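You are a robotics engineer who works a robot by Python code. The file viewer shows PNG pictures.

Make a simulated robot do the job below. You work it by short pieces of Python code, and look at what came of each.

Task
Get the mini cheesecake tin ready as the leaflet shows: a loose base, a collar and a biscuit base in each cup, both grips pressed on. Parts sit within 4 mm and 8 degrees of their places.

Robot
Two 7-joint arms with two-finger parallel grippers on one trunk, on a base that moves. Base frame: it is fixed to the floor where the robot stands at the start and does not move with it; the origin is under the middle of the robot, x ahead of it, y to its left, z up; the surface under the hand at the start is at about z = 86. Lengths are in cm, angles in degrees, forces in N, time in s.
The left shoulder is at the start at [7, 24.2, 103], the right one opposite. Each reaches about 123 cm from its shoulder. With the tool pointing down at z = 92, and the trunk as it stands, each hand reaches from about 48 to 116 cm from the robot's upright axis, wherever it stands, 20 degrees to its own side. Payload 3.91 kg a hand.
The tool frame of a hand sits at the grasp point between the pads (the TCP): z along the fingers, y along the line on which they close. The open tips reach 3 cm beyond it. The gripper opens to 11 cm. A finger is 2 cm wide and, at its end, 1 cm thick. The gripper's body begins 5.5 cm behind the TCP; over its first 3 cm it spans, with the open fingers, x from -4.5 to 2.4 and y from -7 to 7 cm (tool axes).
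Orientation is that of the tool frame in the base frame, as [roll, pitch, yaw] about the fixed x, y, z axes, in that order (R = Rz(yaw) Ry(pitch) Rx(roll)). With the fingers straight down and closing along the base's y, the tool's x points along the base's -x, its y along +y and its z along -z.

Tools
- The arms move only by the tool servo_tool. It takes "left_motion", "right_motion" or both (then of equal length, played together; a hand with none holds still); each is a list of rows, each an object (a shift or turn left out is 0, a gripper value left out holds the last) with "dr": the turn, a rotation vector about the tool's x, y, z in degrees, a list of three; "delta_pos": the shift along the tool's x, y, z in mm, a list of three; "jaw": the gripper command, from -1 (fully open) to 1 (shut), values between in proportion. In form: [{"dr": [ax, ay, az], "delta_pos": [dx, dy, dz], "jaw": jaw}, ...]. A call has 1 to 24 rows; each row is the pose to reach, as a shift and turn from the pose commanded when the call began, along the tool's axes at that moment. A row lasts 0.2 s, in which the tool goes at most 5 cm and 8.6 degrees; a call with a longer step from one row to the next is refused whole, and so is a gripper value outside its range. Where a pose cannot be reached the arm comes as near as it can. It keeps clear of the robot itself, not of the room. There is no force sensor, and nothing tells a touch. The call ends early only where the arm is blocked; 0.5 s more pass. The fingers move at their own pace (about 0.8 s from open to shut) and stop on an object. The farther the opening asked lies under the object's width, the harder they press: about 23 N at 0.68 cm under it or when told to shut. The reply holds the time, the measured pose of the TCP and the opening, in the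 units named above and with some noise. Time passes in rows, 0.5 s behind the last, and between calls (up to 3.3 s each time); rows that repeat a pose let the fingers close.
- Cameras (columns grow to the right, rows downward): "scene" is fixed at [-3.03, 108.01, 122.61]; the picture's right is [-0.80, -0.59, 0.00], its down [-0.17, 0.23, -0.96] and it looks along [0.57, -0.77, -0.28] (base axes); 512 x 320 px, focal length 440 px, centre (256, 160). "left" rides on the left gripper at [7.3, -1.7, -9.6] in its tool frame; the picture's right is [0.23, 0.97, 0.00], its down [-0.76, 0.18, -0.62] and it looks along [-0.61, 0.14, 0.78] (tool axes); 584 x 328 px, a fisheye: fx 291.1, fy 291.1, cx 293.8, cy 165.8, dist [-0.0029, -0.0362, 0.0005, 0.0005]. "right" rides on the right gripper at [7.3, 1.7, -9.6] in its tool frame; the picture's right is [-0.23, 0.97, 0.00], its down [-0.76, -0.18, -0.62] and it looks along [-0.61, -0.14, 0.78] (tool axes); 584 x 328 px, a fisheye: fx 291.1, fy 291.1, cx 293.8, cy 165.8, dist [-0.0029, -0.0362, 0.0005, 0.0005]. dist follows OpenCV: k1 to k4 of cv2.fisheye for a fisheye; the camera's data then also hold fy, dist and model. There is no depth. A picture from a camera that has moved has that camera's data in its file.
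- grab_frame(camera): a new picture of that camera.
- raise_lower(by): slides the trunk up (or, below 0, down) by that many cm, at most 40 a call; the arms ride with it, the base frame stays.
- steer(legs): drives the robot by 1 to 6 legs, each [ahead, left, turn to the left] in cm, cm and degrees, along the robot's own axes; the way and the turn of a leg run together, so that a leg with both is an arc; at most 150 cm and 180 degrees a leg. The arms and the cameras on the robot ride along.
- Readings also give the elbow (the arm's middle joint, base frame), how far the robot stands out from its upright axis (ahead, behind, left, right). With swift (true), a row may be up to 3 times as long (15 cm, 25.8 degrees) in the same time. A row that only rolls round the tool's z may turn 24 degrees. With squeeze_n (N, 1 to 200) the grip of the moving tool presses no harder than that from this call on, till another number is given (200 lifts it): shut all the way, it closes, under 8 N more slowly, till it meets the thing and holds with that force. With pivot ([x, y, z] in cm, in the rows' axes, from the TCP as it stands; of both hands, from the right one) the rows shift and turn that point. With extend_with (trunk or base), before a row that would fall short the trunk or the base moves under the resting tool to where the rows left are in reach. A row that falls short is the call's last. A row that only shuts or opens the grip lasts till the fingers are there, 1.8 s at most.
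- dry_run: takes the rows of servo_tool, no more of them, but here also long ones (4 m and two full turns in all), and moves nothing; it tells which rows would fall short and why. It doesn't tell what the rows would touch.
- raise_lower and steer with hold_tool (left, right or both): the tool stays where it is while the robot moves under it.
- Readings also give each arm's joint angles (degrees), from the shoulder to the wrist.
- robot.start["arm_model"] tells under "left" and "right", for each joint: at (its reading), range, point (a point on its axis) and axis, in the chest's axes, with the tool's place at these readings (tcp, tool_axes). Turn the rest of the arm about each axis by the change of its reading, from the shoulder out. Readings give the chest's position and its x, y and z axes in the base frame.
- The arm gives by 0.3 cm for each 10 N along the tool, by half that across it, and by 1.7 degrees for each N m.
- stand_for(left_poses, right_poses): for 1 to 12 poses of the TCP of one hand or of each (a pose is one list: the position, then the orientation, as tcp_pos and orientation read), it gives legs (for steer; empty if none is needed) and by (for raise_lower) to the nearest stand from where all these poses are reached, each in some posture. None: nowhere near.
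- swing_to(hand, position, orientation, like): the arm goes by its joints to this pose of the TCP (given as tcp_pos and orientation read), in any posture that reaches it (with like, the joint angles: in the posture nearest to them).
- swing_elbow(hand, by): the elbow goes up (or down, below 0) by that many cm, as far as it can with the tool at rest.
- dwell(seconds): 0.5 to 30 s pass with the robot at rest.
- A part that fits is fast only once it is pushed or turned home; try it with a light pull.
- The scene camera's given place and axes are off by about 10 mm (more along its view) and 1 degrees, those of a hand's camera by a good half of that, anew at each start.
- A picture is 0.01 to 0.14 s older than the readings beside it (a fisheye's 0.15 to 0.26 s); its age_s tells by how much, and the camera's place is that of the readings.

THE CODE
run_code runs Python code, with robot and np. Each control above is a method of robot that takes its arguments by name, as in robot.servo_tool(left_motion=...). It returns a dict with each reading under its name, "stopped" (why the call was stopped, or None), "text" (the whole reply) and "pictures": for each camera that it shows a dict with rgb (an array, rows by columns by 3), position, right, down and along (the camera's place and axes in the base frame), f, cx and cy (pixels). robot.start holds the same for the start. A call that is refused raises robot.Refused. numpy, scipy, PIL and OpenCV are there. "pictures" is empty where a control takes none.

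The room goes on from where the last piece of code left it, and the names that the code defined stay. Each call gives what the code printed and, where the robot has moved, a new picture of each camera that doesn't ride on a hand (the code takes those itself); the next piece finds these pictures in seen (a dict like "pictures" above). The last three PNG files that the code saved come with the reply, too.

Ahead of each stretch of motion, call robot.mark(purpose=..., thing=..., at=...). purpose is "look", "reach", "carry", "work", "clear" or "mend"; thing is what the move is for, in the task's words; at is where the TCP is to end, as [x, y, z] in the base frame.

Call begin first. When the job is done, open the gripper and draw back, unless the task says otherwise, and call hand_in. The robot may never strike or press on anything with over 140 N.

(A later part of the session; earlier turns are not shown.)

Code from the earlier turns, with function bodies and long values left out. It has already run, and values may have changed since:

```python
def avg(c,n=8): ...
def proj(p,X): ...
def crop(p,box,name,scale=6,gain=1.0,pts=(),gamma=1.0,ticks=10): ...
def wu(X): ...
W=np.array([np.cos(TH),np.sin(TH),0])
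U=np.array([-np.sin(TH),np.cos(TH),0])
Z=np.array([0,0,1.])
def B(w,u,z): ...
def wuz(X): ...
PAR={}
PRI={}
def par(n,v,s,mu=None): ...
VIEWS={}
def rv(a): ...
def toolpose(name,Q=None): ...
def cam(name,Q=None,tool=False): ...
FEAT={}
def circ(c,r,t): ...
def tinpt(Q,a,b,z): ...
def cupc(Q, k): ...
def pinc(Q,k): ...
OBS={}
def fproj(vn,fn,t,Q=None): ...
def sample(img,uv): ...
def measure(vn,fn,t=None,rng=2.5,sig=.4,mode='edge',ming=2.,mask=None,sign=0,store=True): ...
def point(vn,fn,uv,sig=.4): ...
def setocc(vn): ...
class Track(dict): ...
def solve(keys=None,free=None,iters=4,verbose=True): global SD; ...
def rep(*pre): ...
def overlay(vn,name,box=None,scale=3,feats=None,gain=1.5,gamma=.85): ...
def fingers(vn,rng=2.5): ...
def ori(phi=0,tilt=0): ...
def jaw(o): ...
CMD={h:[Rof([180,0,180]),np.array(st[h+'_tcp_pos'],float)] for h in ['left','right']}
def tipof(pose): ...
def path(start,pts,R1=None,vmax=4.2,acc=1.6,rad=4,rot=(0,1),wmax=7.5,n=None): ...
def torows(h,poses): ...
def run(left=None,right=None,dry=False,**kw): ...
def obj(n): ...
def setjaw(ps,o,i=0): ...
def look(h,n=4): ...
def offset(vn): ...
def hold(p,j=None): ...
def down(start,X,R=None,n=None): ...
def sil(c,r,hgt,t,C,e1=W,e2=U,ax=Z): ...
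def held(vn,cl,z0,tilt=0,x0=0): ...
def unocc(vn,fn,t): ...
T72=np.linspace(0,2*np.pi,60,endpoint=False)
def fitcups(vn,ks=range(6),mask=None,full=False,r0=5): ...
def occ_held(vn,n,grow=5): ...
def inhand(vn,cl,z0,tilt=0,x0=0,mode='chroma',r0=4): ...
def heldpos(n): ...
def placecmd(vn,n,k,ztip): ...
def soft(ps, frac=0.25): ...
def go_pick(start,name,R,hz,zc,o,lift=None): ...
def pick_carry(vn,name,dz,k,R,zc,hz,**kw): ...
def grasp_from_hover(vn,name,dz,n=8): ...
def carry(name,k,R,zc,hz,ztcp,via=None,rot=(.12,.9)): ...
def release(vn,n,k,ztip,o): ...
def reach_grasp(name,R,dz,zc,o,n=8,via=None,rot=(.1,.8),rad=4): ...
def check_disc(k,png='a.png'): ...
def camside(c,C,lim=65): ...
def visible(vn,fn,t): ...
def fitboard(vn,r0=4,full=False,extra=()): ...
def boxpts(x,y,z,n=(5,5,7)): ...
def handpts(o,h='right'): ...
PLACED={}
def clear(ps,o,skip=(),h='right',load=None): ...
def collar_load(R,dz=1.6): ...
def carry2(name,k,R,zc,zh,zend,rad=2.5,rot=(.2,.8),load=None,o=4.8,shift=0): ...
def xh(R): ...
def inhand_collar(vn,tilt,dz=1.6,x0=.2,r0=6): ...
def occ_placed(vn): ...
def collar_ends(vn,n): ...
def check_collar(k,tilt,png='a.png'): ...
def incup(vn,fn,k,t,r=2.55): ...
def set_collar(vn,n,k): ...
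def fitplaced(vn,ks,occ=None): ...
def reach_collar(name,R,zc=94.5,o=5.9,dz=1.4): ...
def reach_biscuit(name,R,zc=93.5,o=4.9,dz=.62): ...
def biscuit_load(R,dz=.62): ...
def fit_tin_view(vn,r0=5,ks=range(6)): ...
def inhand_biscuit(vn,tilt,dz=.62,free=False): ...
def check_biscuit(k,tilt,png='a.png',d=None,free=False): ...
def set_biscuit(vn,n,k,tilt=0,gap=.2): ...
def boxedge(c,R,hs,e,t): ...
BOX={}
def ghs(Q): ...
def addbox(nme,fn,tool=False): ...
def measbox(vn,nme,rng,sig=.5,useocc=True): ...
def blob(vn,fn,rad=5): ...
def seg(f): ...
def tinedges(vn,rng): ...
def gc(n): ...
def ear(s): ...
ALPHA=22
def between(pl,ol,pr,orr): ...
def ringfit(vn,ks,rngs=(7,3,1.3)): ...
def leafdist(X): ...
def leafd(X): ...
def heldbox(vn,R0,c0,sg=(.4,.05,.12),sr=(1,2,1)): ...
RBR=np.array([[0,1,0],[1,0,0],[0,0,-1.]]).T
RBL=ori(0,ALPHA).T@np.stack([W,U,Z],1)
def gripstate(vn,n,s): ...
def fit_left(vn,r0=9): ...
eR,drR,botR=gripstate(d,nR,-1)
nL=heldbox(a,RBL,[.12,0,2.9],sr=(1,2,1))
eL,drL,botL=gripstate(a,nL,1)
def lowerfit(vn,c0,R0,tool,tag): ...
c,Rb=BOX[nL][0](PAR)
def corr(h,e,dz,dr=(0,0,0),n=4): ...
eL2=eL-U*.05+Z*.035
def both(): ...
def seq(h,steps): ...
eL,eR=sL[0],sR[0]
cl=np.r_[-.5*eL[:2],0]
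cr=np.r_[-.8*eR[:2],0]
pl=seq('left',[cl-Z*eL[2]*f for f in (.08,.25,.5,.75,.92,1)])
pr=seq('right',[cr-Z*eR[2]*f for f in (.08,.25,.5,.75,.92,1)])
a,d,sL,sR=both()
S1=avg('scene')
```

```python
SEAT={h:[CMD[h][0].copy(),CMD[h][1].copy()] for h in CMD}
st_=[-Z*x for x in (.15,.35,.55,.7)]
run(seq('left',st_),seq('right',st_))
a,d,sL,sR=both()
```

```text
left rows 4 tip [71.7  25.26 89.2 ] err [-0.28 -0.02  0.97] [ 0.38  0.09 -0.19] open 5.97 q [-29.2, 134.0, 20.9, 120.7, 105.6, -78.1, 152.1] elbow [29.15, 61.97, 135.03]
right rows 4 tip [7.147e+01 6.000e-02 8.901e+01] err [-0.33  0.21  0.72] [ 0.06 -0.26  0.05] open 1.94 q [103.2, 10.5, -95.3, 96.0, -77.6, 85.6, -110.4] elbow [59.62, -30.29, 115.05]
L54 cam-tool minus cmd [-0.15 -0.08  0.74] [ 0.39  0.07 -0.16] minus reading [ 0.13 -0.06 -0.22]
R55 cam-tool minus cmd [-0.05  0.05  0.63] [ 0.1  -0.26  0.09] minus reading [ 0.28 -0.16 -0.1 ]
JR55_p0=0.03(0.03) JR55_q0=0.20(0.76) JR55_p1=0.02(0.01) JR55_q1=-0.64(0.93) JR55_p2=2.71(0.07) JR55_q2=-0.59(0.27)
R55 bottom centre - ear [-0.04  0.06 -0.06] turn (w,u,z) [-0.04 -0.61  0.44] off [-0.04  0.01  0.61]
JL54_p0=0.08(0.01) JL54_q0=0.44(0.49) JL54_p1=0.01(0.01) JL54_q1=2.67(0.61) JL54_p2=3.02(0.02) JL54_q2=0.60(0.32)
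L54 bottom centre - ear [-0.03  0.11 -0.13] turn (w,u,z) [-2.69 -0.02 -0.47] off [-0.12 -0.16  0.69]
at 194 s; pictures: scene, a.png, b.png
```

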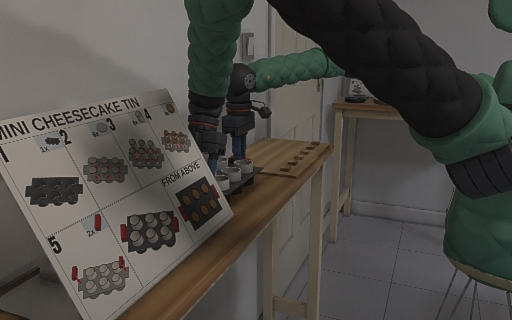

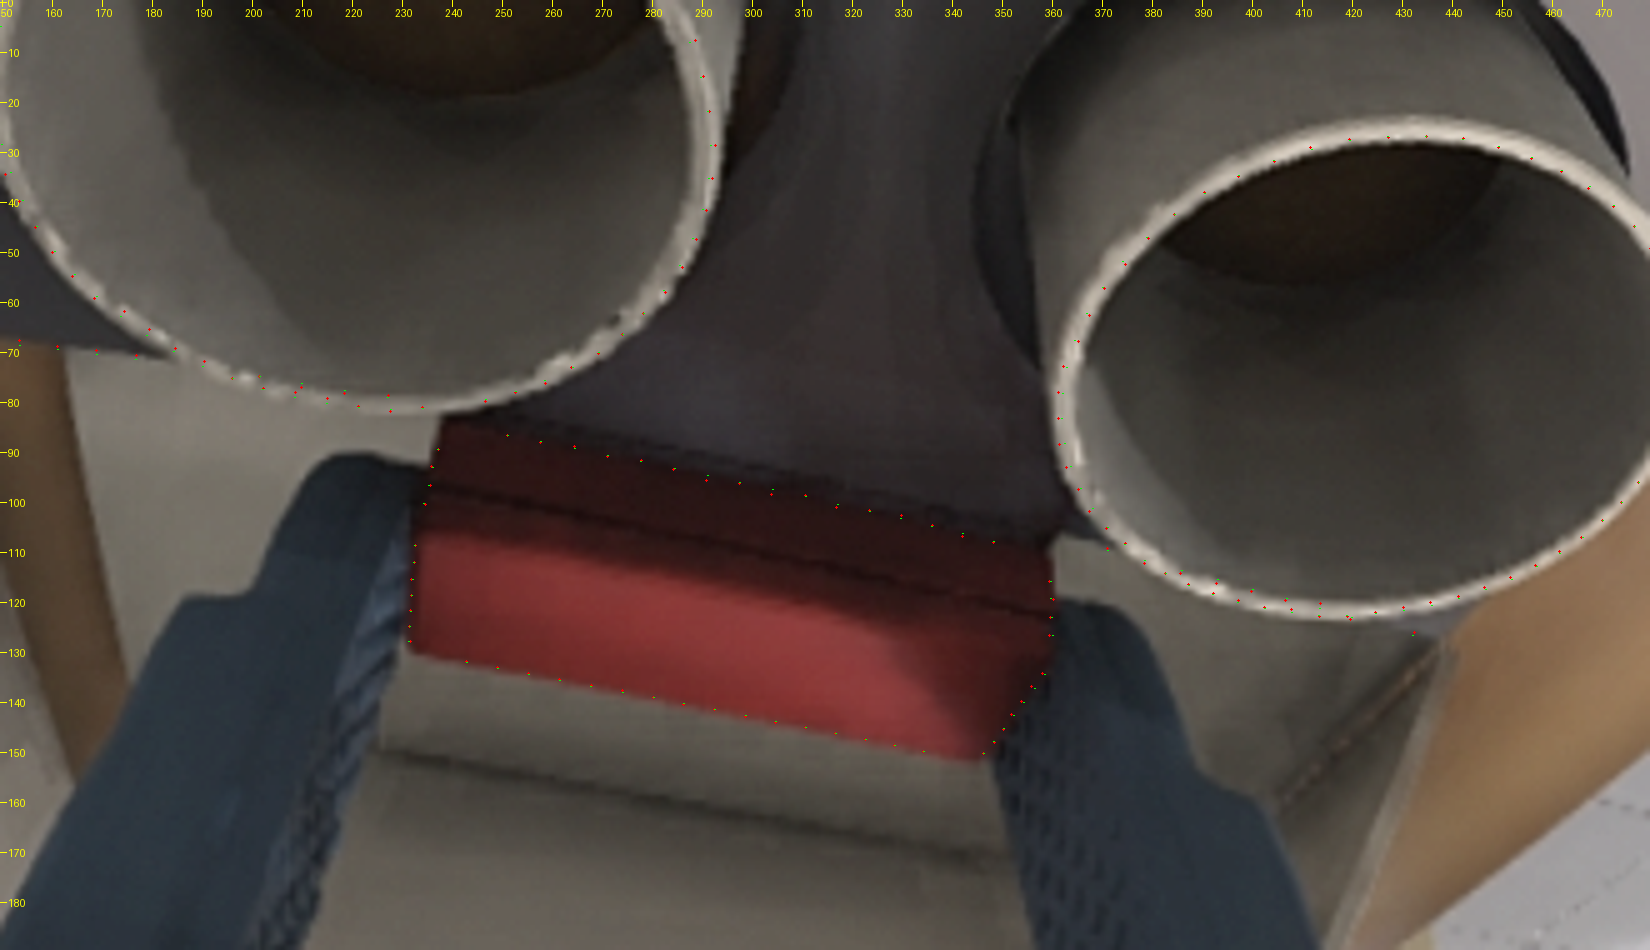

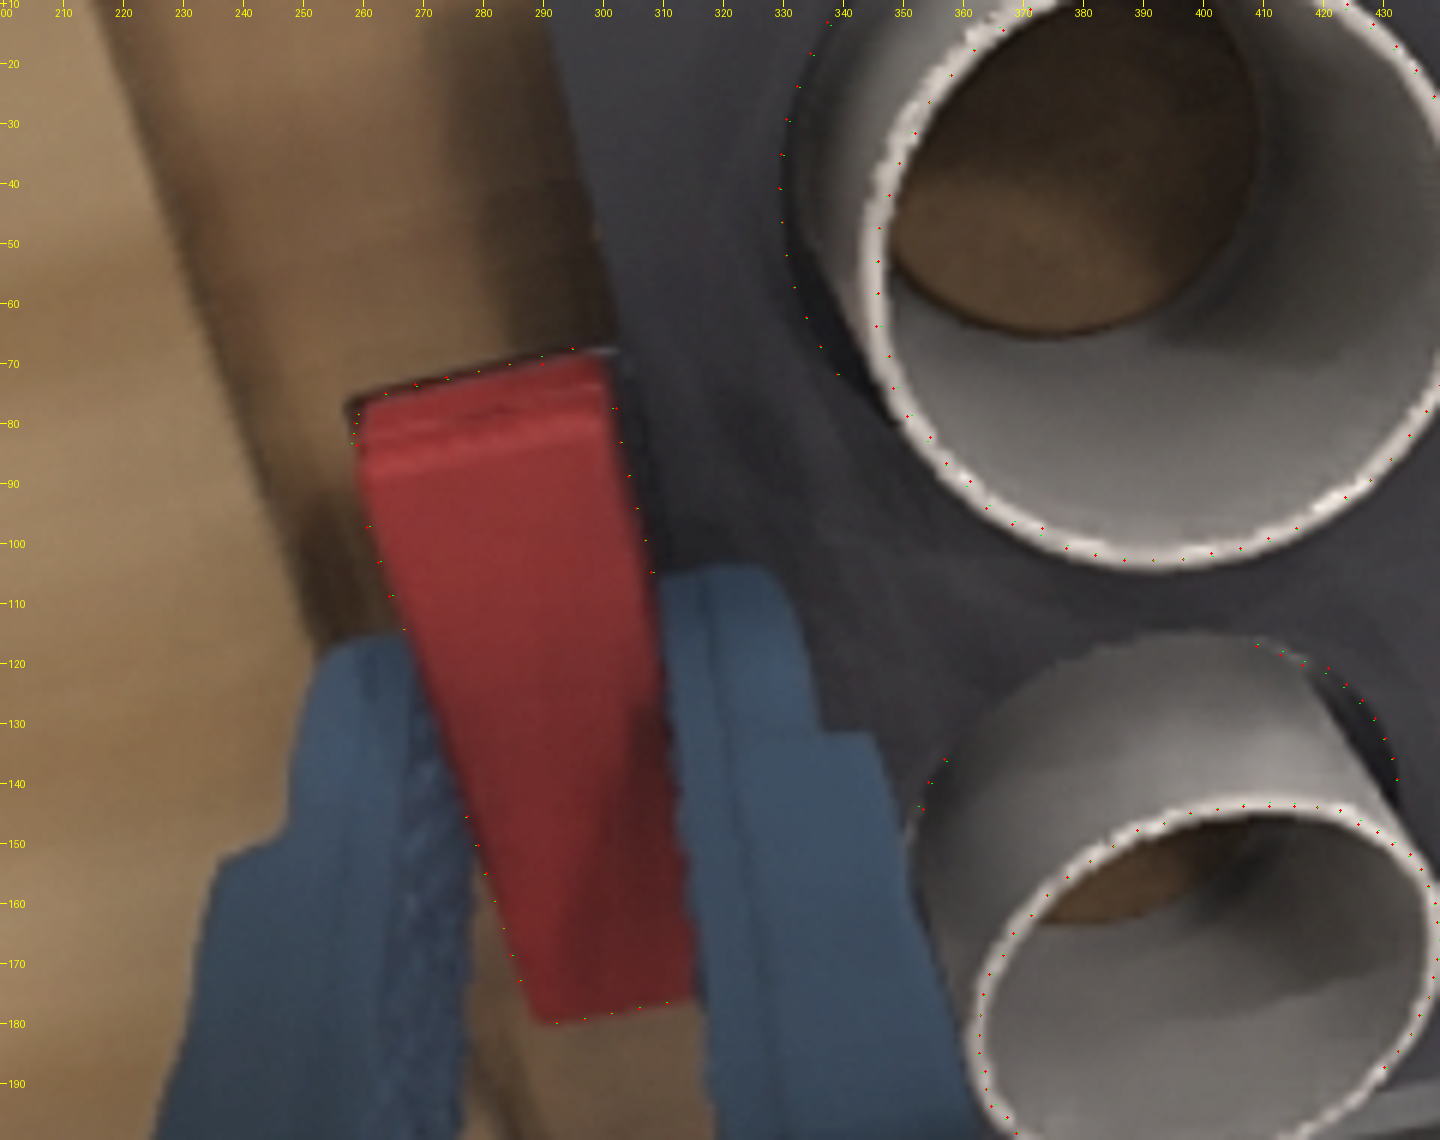

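```python
st_=[Z*x for x in (.3,.6,.85,1.0,1.02)]
run(seq('left',st_),seq('right',st_))
for vn in (): pass
a=look('left'); d=look('right')
for vn in (a,d):
    for i in range(3): PRI[f'{vn}_t{i}']=(0,.4); PRI[f'{vn}_r{i}']=(0,.4)
nR=heldbox(d,RBR,[0,0,2.75]); fit_tin_view(d,r0=7); sR=gripstate(d,nR,-1)
nL=heldbox(a,RBL,[.09,0,2.96],sg=(.4,.05,.03)); fit_left(a,12); sL=gripstate(a,nL,1)
overlay(a,'a.png',(150,0,480,190),5); overlay(d,'b.png',(200,10,440,200),6)
```

```text
left rows 5 tip [71.7  25.26 90.22] err [-0.16 -0.14  0.14] [ 0.08  0.18 -0.15] open 5.97 q [-28.4, 133.8, 20.9, 120.9, 106.2, -78.4, 151.9] elbow [28.1, 62.22, 134.94]
right rows 5 tip [7.147e+01 6.000e-02 9.003e+01] err [-0.15 -0.   -0.02] [-0.04  0.04  0.05] open 1.94 q [104.1, 10.5, -95.5, 96.1, -76.6, 85.7, -110.5] elbow [59.46, -30.3, 115.59]
L56 cam-tool minus cmd [-0.16 -0.04 -0.02] [ 0.19  0.19 -0.16] minus reading [ 0.01  0.11 -0.16]
R57 cam-tool minus cmd [-0.09 -0.13 -0.1 ] [-0.08  0.11  0.07] minus reading [ 0.05 -0.13 -0.08]
JR57_p0=0.05(0.03) JR57_q0=0.19(0.77) JR57_p1=0.03(0.01) JR57_q1=-0.76(0.93) JR57_p2=2.69(0.07) JR57_q2=-0.61(0.27)
R57 bottom centre - ear [-0.06  0.06 -0.04] turn (w,u,z) [-0.03 -0.48  0.49] off [-0.04  0.01 -0.41]
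JL56_p0=0.08(0.01) JL56_q0=0.27(0.50) JL56_p1=0.01(0.01) JL56_q1=2.78(0.59) JL56_p2=3.02(0.02) JL56_q2=0.66(0.32)
L56 bottom centre - ear [-0.01  0.11 -0.13] turn (w,u,z) [-3.    0.24 -0.44] off [-0.11 -0.16 -0.34]
at 195 s; pictures: scene, a.png, b.png
```

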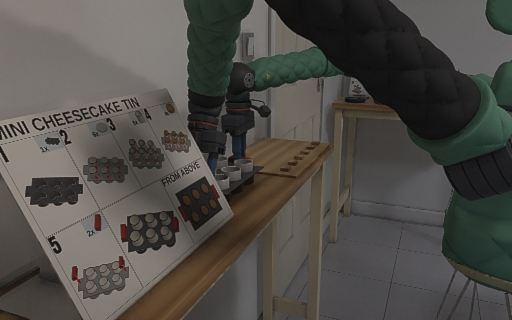

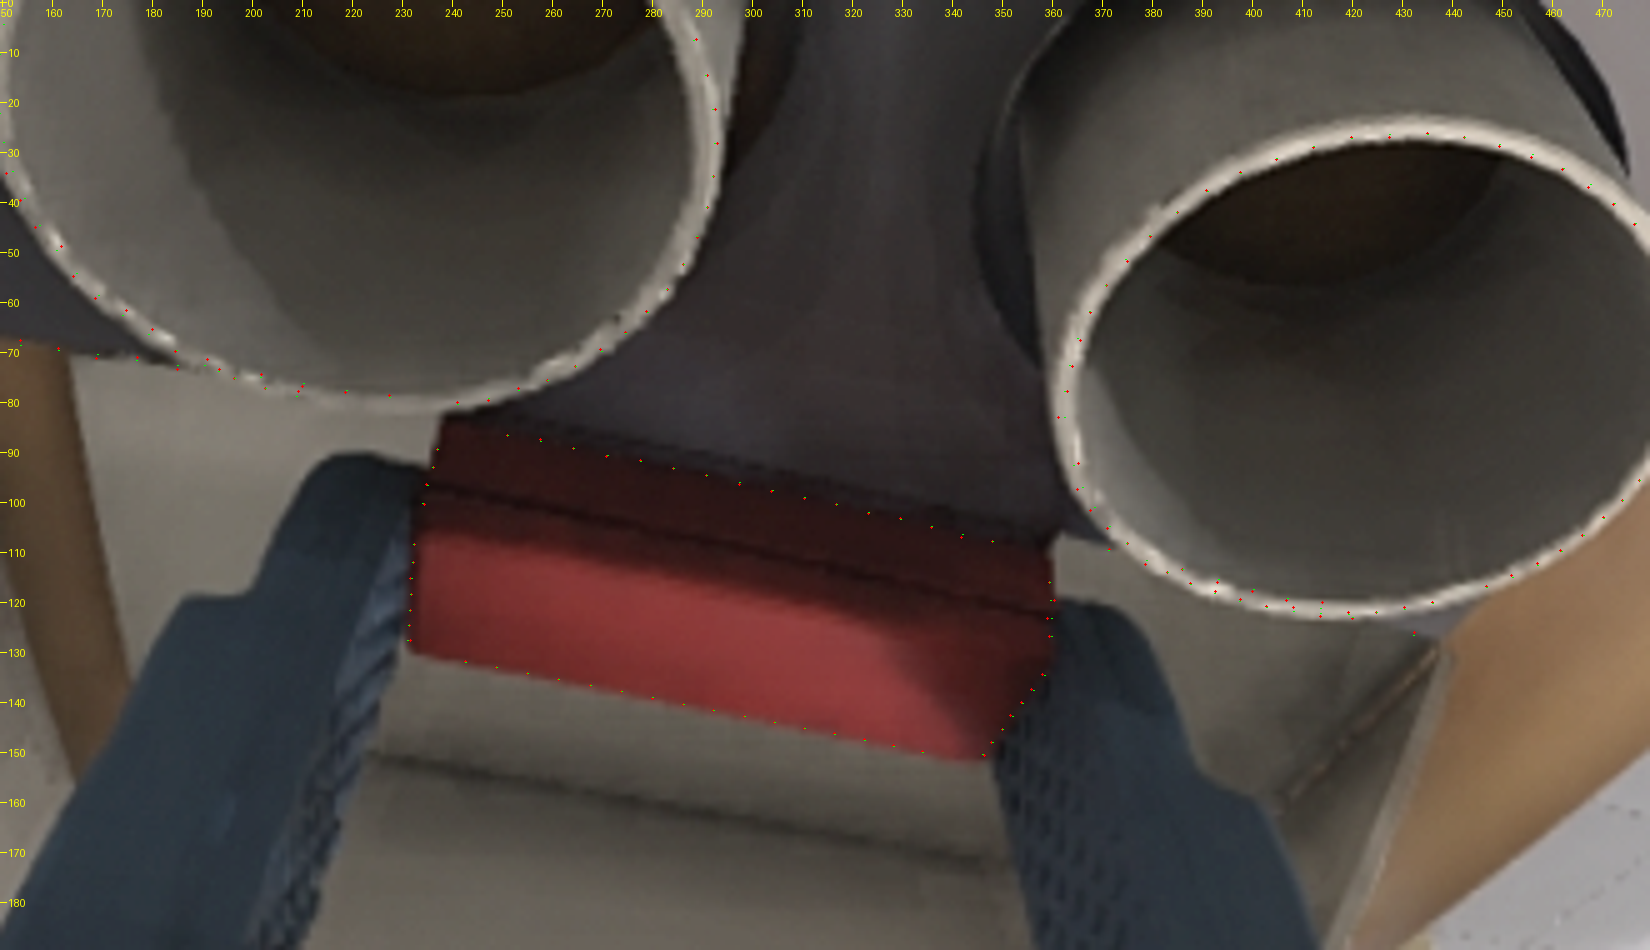

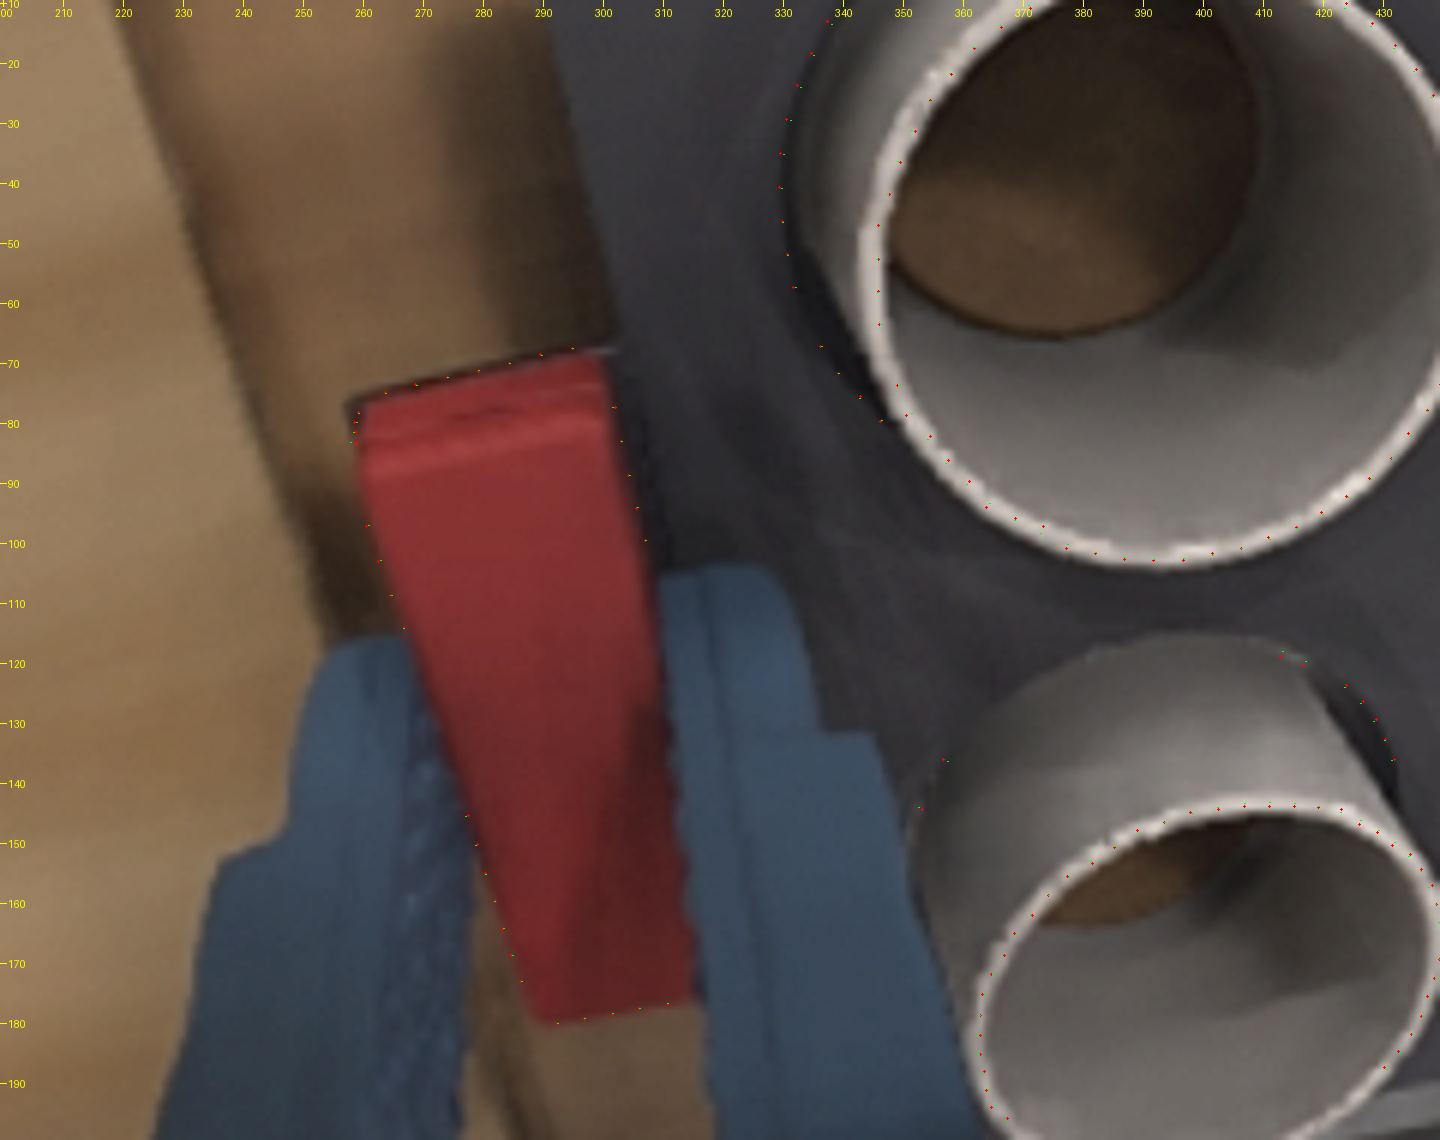

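```python
st_=[-Z*x for x in (.15,.3,.38)]
pl=seq('left',st_); pr=seq('right',st_); pl+=hold(pl[-1],jaw(7.1)); pr+=hold(pr[-1],jaw(3.2))
run(pl,pr)
tl=tipof(CMD['left']); tr=tipof(CMD['right'])
pl=path(CMD['left'],[tl+Z*5-U*.6,B(62,23,100),B(54,25,108)],ori(60,ALPHA),rot=(.45,1),vmax=3.5,acc=1.0,rad=3)
pr=path(CMD['right'],[tr+Z*6,B(66,-5,108)],ori(12,0),rot=(.3,1),vmax=3.5,acc=1.0,rad=3,n=len(pl))
pl=setjaw(pl,11,len(pl)-5); pr=setjaw(pr,11,len(pr)-6)
print(len(pl),len(pr),[wuz(tipof(p)).round(1).tolist() for p in pl])
clear(pl[:len(pl)-5],7.1,h='left'); clear(pl[len(pl)-5:],11,h='left'); clear(pr[:len(pr)-6],3.2); clear(pr[len(pr)-6:],11); between(pl,9,pr,7); run(pl,pr,dry=True)
```

```text
left rows 4 tip [71.7  25.26 89.84] err [-0.29 -0.03  0.12] [ 0.18  0.09 -0.09] open 7.05 q [-28.7, 133.7, 20.7, 120.9, 105.8, -78.1, 152.0] elbow [28.4, 62.72, 135.01]
right rows 4 tip [7.147e+01 6.000e-02 8.965e+01] err [-0.03  0.05  0.16] [-0.04  0.04  0.05] open 3.23 q [103.9, 10.4, -95.6, 96.0, -76.8, 85.6, -110.5] elbow [59.43, -30.43, 115.52]
12 12 [[71.7, 25.2, 90.3], [71.7, 25.0, 91.6], [71.4, 24.7, 93.8], [69.3, 24.3, 96.1], [66.6, 23.8, 97.6], [63.8, 23.3, 99.0], [61.3, 23.3, 100.9], [59.0, 23.7, 103.0], [56.8, 24.3, 105.2], [55.3, 24.7, 106.7], [54.3, 24.9, 107.7], [54.0, 25.0, 108.0]]
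{'leaflet': (0.65, 0), 'P5': (1.63, 0), 'P2': (1.6, 0)}
{}
{'P3': (1.4, 0), 'P0': (1.45, 0)}
{}
hand to hand [ 4.7  4.5  4.2  3.9  4.   4.7  6.7  9.4 12.  13.9 15.1 15.6]
every row is in reach
at 196 s; pictures: scene
```

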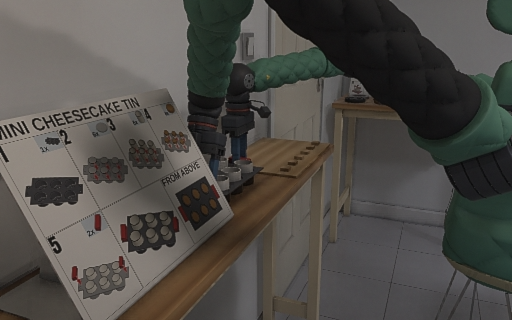

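```python
occ0=VIEWS['R0']['occ']; ctool=cam('R0',tool=True)
pts=np.vstack([circ(c,2.3,np.linspace(0,6.28,8)) for c in PLACED.values()]+[np.array([ear(s)+W*e*3+Z*1.3 for s in(-1,1) for e in (-1,1)])])
res=[]
for w_ in (60,63,66,69):
    for u_ in (-6,-2,2):
        for phi in (-10,0,10,20,30):
            for z_ in (108,112):
                R=ori(phi,0); t=B(w_,u_,z_)-3*R[:,2]; uv=proj(ctool,(pts-t)@R)
                ins=(uv[:,1]>3)&(uv[:,0]<575); vis=ins&~occ0[np.clip(uv[:,1].astype(int),0,327),np.clip(uv[:,0].astype(int),0,583)]
                res.append((vis.mean().round(2),w_,u_,phi,z_))
print(sorted(res,reverse=True)[:14])
```

```text
[(np.float64(1.0), 69, -6, 10, 112), (np.float64(0.98), 69, 2, 10, 112), (np.float64(0.98), 66, 2, 0, 112), (np.float64(0.98), 66, -6, 0, 112), (np.float64(0.98), 63, -2, -10, 112), (np.float64(0.96), 69, -2, 10, 112), (np.float64(0.96), 69, -6, 10, 108), (np.float64(0.96), 66, 2, 0, 108), (np.float64(0.94), 69, 2, 10, 108), (np.float64(0.94), 66, -2, 0, 112), (np.float64(0.94), 66, -6, 0, 108), (np.float64(0.94), 63, 2, -10, 112), (np.float64(0.94), 63, -2, -10, 108), (np.float64(0.94), 63, -6, -10, 112)]
at 196 s; pictures: none, as the robot has not moved
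```

```python
pr=path(CMD['right'],[tr+Z*6,B(66,-6,112)],ori(0,0),vmax=3.5,acc=1.0,rad=3,n=len(pl)); pr=setjaw(pr,11,len(pr)-6)
clear(pr[:len(pr)-6],3.2); clear(pr[len(pr)-6:],11); between(pl,9,pr,7)
robot.mark(purpose='clear',thing='both grips',at=(B(66,-6,115)).tolist())
run(pl,pr)
d=look('right',8); a=look('left',8)
crop(VIEWS[d]['p'],(280,0,560,170),'a.png',6,gain=2.0,gamma=.8); overlay(a,'b.png',(0,0,584,250),3)
S1=avg('scene'); crop(S1,(190,120,340,215),'c.png',10,gain=1.7)
```

```text
{'P3': (1.4, 0), 'P0': (1.45, 0)}
{}
hand to hand [ 4.7  4.5  4.2  4.   4.3  5.1  7.3 10.2 12.8 14.7 15.8 16.2]
left rows 12 tip [ 54.  25. 108.] err [-0.18 -0.09  0.19] [ 0.09 -0.05 -0.1 ] open 10.95 q [0.0, 124.0, 27.3, 138.3, 114.2, -94.5, 129.3] elbow [10.38, 68.02, 134.86]
right rows 12 tip [ 66.  -6. 112.] err [-0.1  -0.11  0.11] [ 0.1  0.2 -0.1] open 11.0 q [115.3, 17.4, -85.6, 97.0, -64.5, 98.1, -112.9] elbow [54.57, -37.06, 125.7]
R58 cam-tool minus cmd [-0.1  -0.06  0.18] [ 0.09  0.17 -0.08] minus reading [-0.01  0.05  0.07]
L59 cam-tool minus cmd [-0.07 -0.03  0.04] [ 0.17  0.12 -0.31] minus reading [ 0.12  0.06 -0.15]
at 199 s; pictures: scene, a.png, b.png, c.png
```

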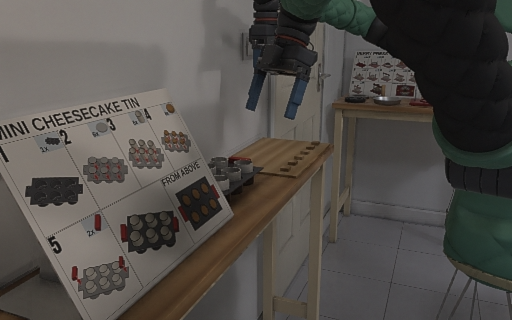

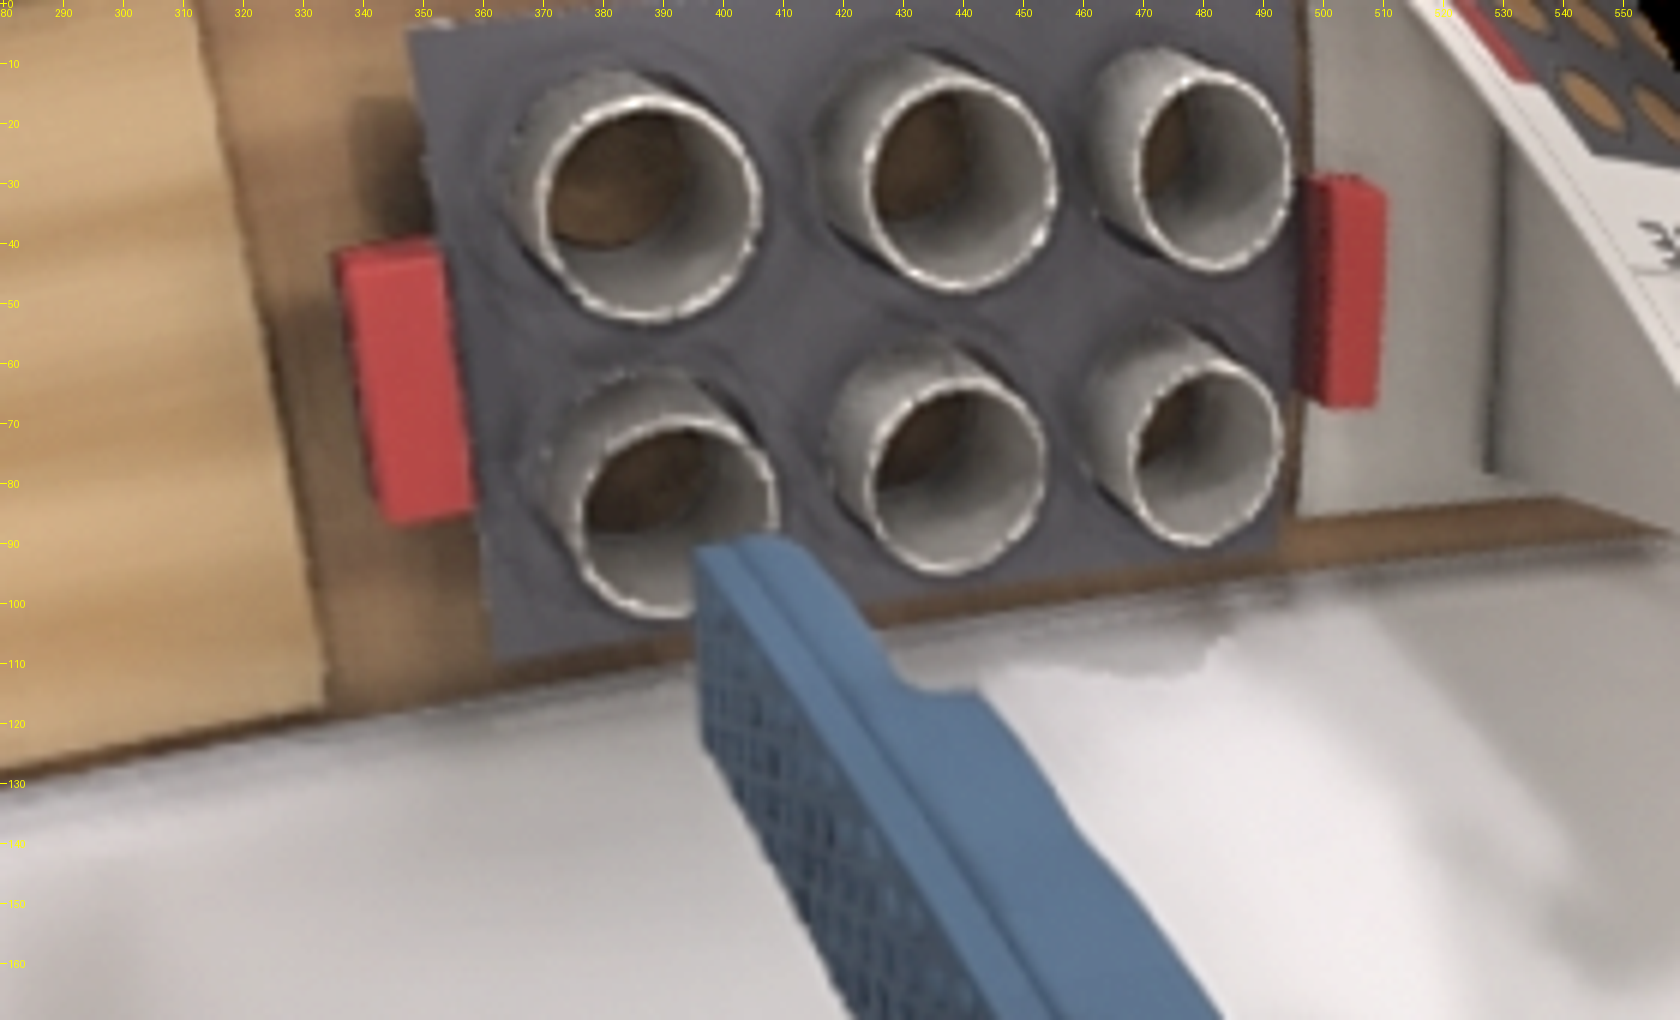

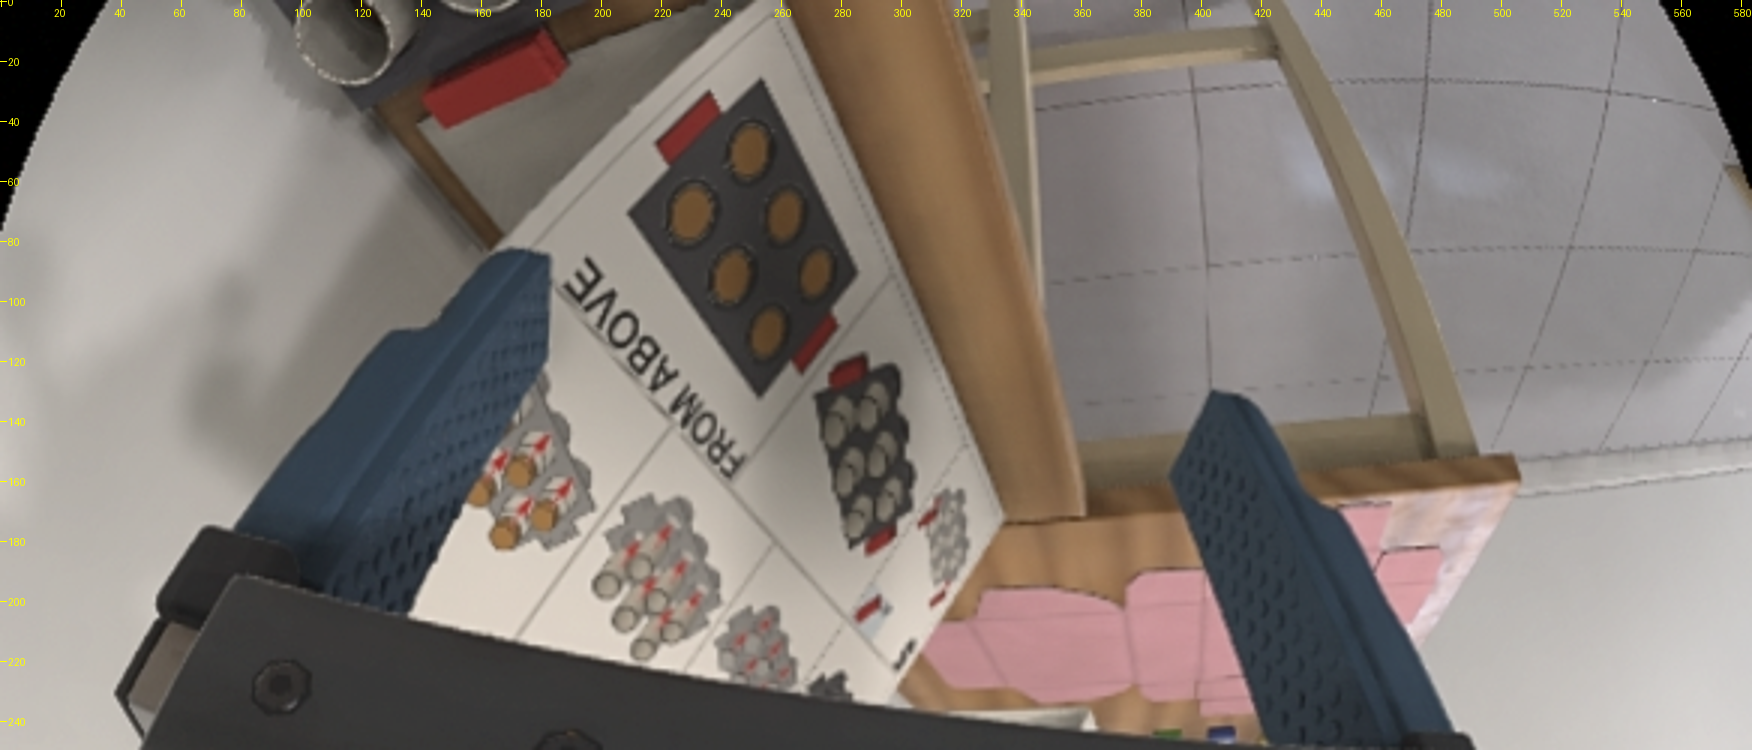

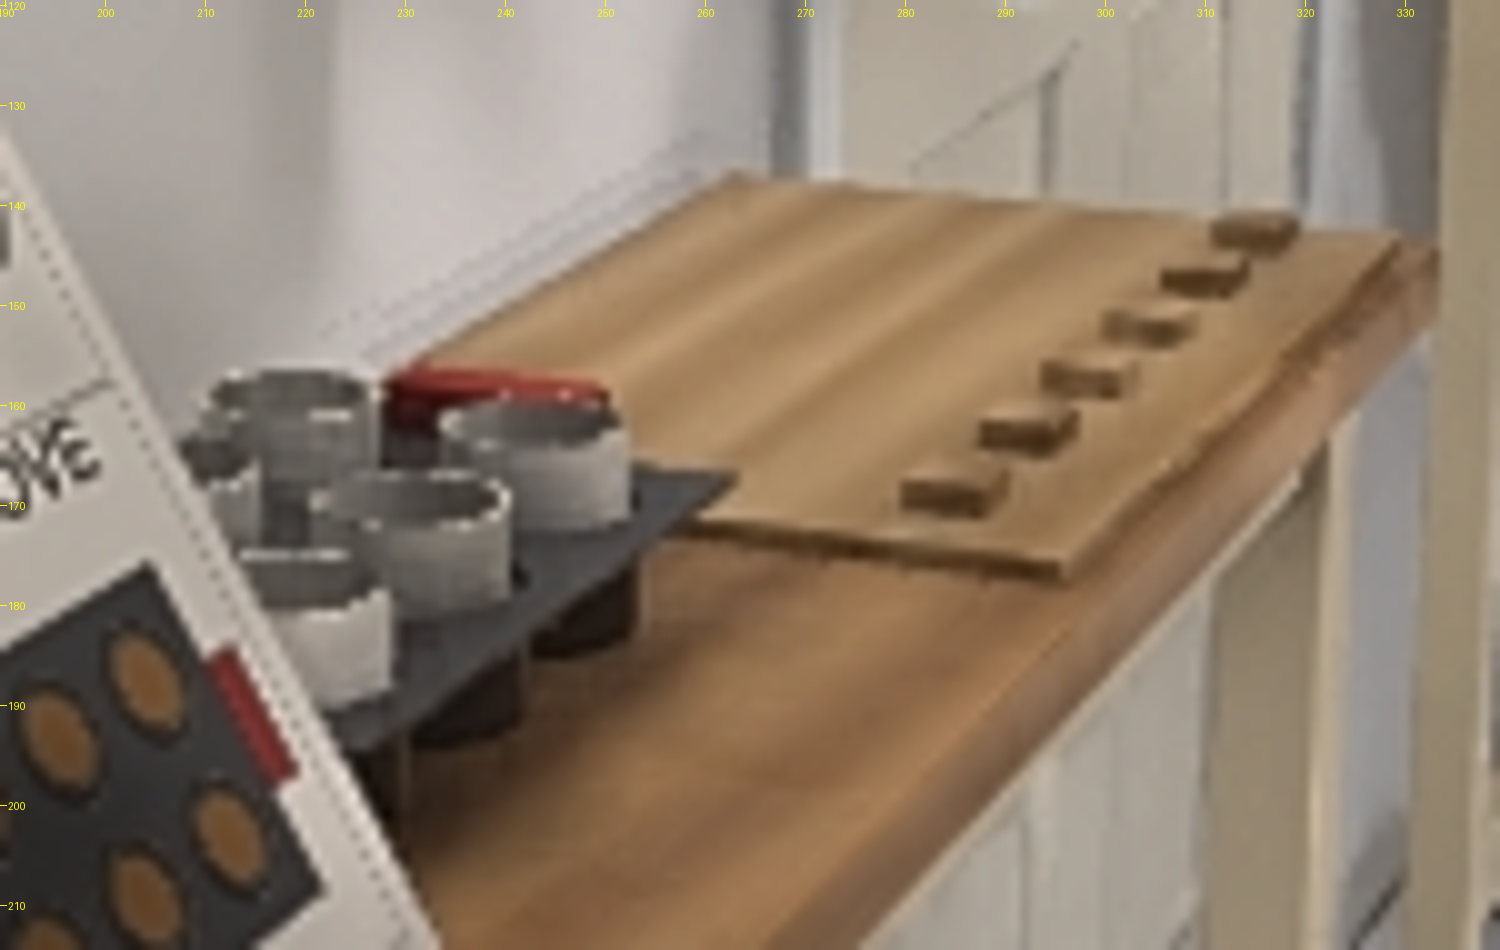

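```python
for i in range(3): PRI[f'{d}_t{i}']=(0,.2)
fit_tin_view(d); rep('P')
def incollar(vn,k,t):
    c=cam(vn); X=FEAT[f'K{k}'][0](PAR,t,VIEWS[vn]); dd=c['position']-X; cc=FEAT[f'P{k}'][0](PAR,T72,None).mean(0); q=X+dd*((cc[2]-X[:,2])/dd[:,2])[:,None]
    return (np.hypot(*(q-cc)[:,:2].T)<1.95)&unocc(vn,f'K{k}',t)
have={d:range(6),'R49':[0,1,3],'R53':[0,1,3],'R34':[5],'R36':[4,5],'R43':[1],'R41':[2],'L48':[2],'L50':[2,5],'L52':[2,5]}
for vn in have: setocc(vn)
for k in range(6): PRI[f'K{k}_z']=(-1.6,.15)
for rng in (5,3,1.5):
    for vn,ks in have.items():
        for k in ks: measure(vn,f'K{k}',T72,rng=rng,mode='chroma',mask=incollar(vn,k,T72),sig=.7)
    solve([k for k in OBS if k[1][0]=='K'],free=lambda s:s[0]=='K',verbose=False)
for k in range(6): print(k,'biscuit off centre mm',round(10*np.hypot(PAR[f'K{k}_w'],PAR[f'K{k}_u']),1),'top z',round(PAR[f'K{k}_z'],2),'| collar mm',round(10*np.hypot(PAR[f'P{k}_w'],PAR[f'P{k}_u']),1))
for s,nme in ((-1,'FR'),(1,'FL')):
    for q in 'wuz': par(f'{nme}_{q}',0,.3 if q!='z' else .1)
    par(nme+'_a',0,4)
    addbox(nme,lambda Q,s=s,nme=nme:(tinpt(Q,0,s*Q['pin_u'],Q['tin_z']+Q['G_h']/2)+B(Q[nme+'_w'],Q[nme+'_u'],Q[nme+'_z']),rv([0,0,90+Q['tin_a']+Q[nme+'_a']])@np.stack([W,U,Z],1)))
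    for rng in (3,1.5):
        measbox(d,nme,rng); solve([k for k in OBS if k[1].startswith(nme+'e')],free=lambda x:x.startswith(nme+'_'),verbose=False)
    rep(nme+'_')
overlay(d,'a.png',(320,0,530,120),8,gain=2,gamma=.8)
```

```text
P0_w=-0.02(0.00) P0_u=-0.00(0.00) P0_z=2.04(0.00) P1_w=0.04(0.00) P1_u=0.13(0.00) P1_z=2.04(0.00) P2_w=-0.09(0.00) P2_u=-0.02(0.00) P2_z=2.04(0.00) P3_w=0.03(0.00) P3_u=0.02(0.00) P3_z=2.05(0.00) P4_w=-0.05(0.00) P4_u=-0.14(0.00) P4_z=2.03(0.00) P5_w=0.04(0.00) P5_u=-0.06(0.00) P5_z=2.05(0.00)
0 biscuit off centre mm 2.0 top z -1.59 | collar mm 0.2
1 biscuit off centre mm 2.2 top z -1.62 | collar mm 1.3
2 biscuit off centre mm 2.8 top z -1.71 | collar mm 0.9
3 biscuit off centre mm 1.3 top z -1.63 | collar mm 0.4
4 biscuit off centre mm 1.8 top z -1.66 | collar mm 1.5
5 biscuit off centre mm 1.1 top z -1.59 | collar mm 0.7
FR_w=-0.09(0.04) FR_u=0.05(0.02) FR_z=0.16(0.09) FR_a=0.44(0.38)
FL_w=0.06(0.04) FL_u=0.09(0.07) FL_z=-0.19(0.09) FL_a=0.87(0.78)
at 199 s; pictures: a.png
```

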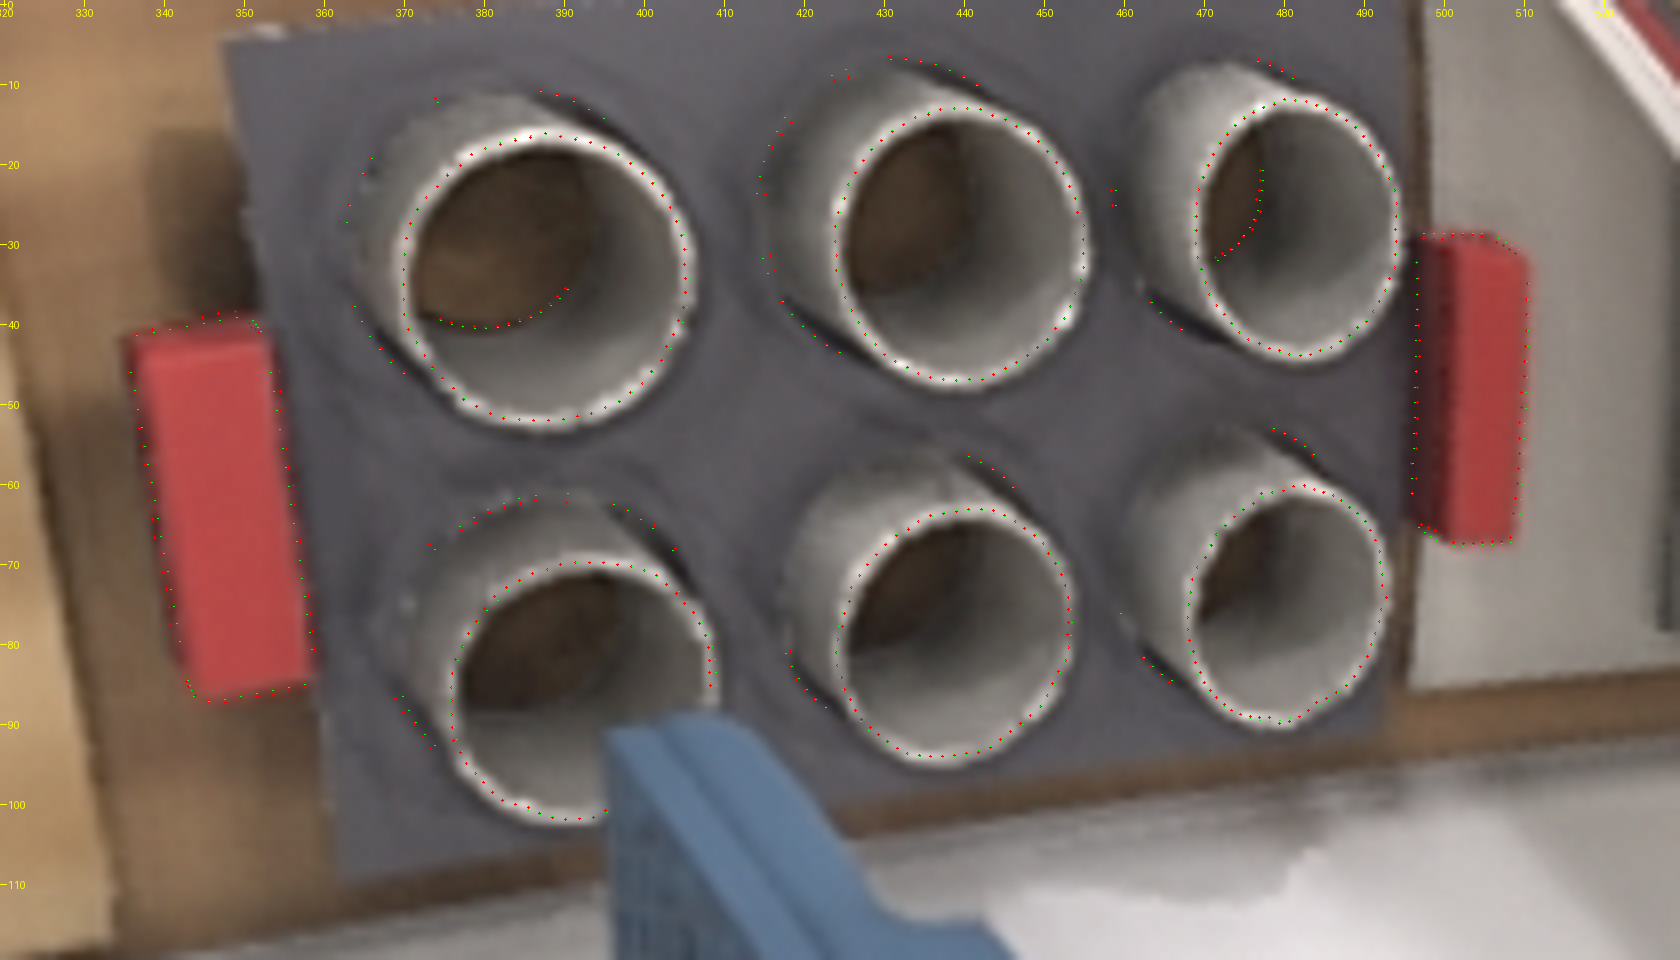

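Request:
hand_in()

```text
Handed in.
```

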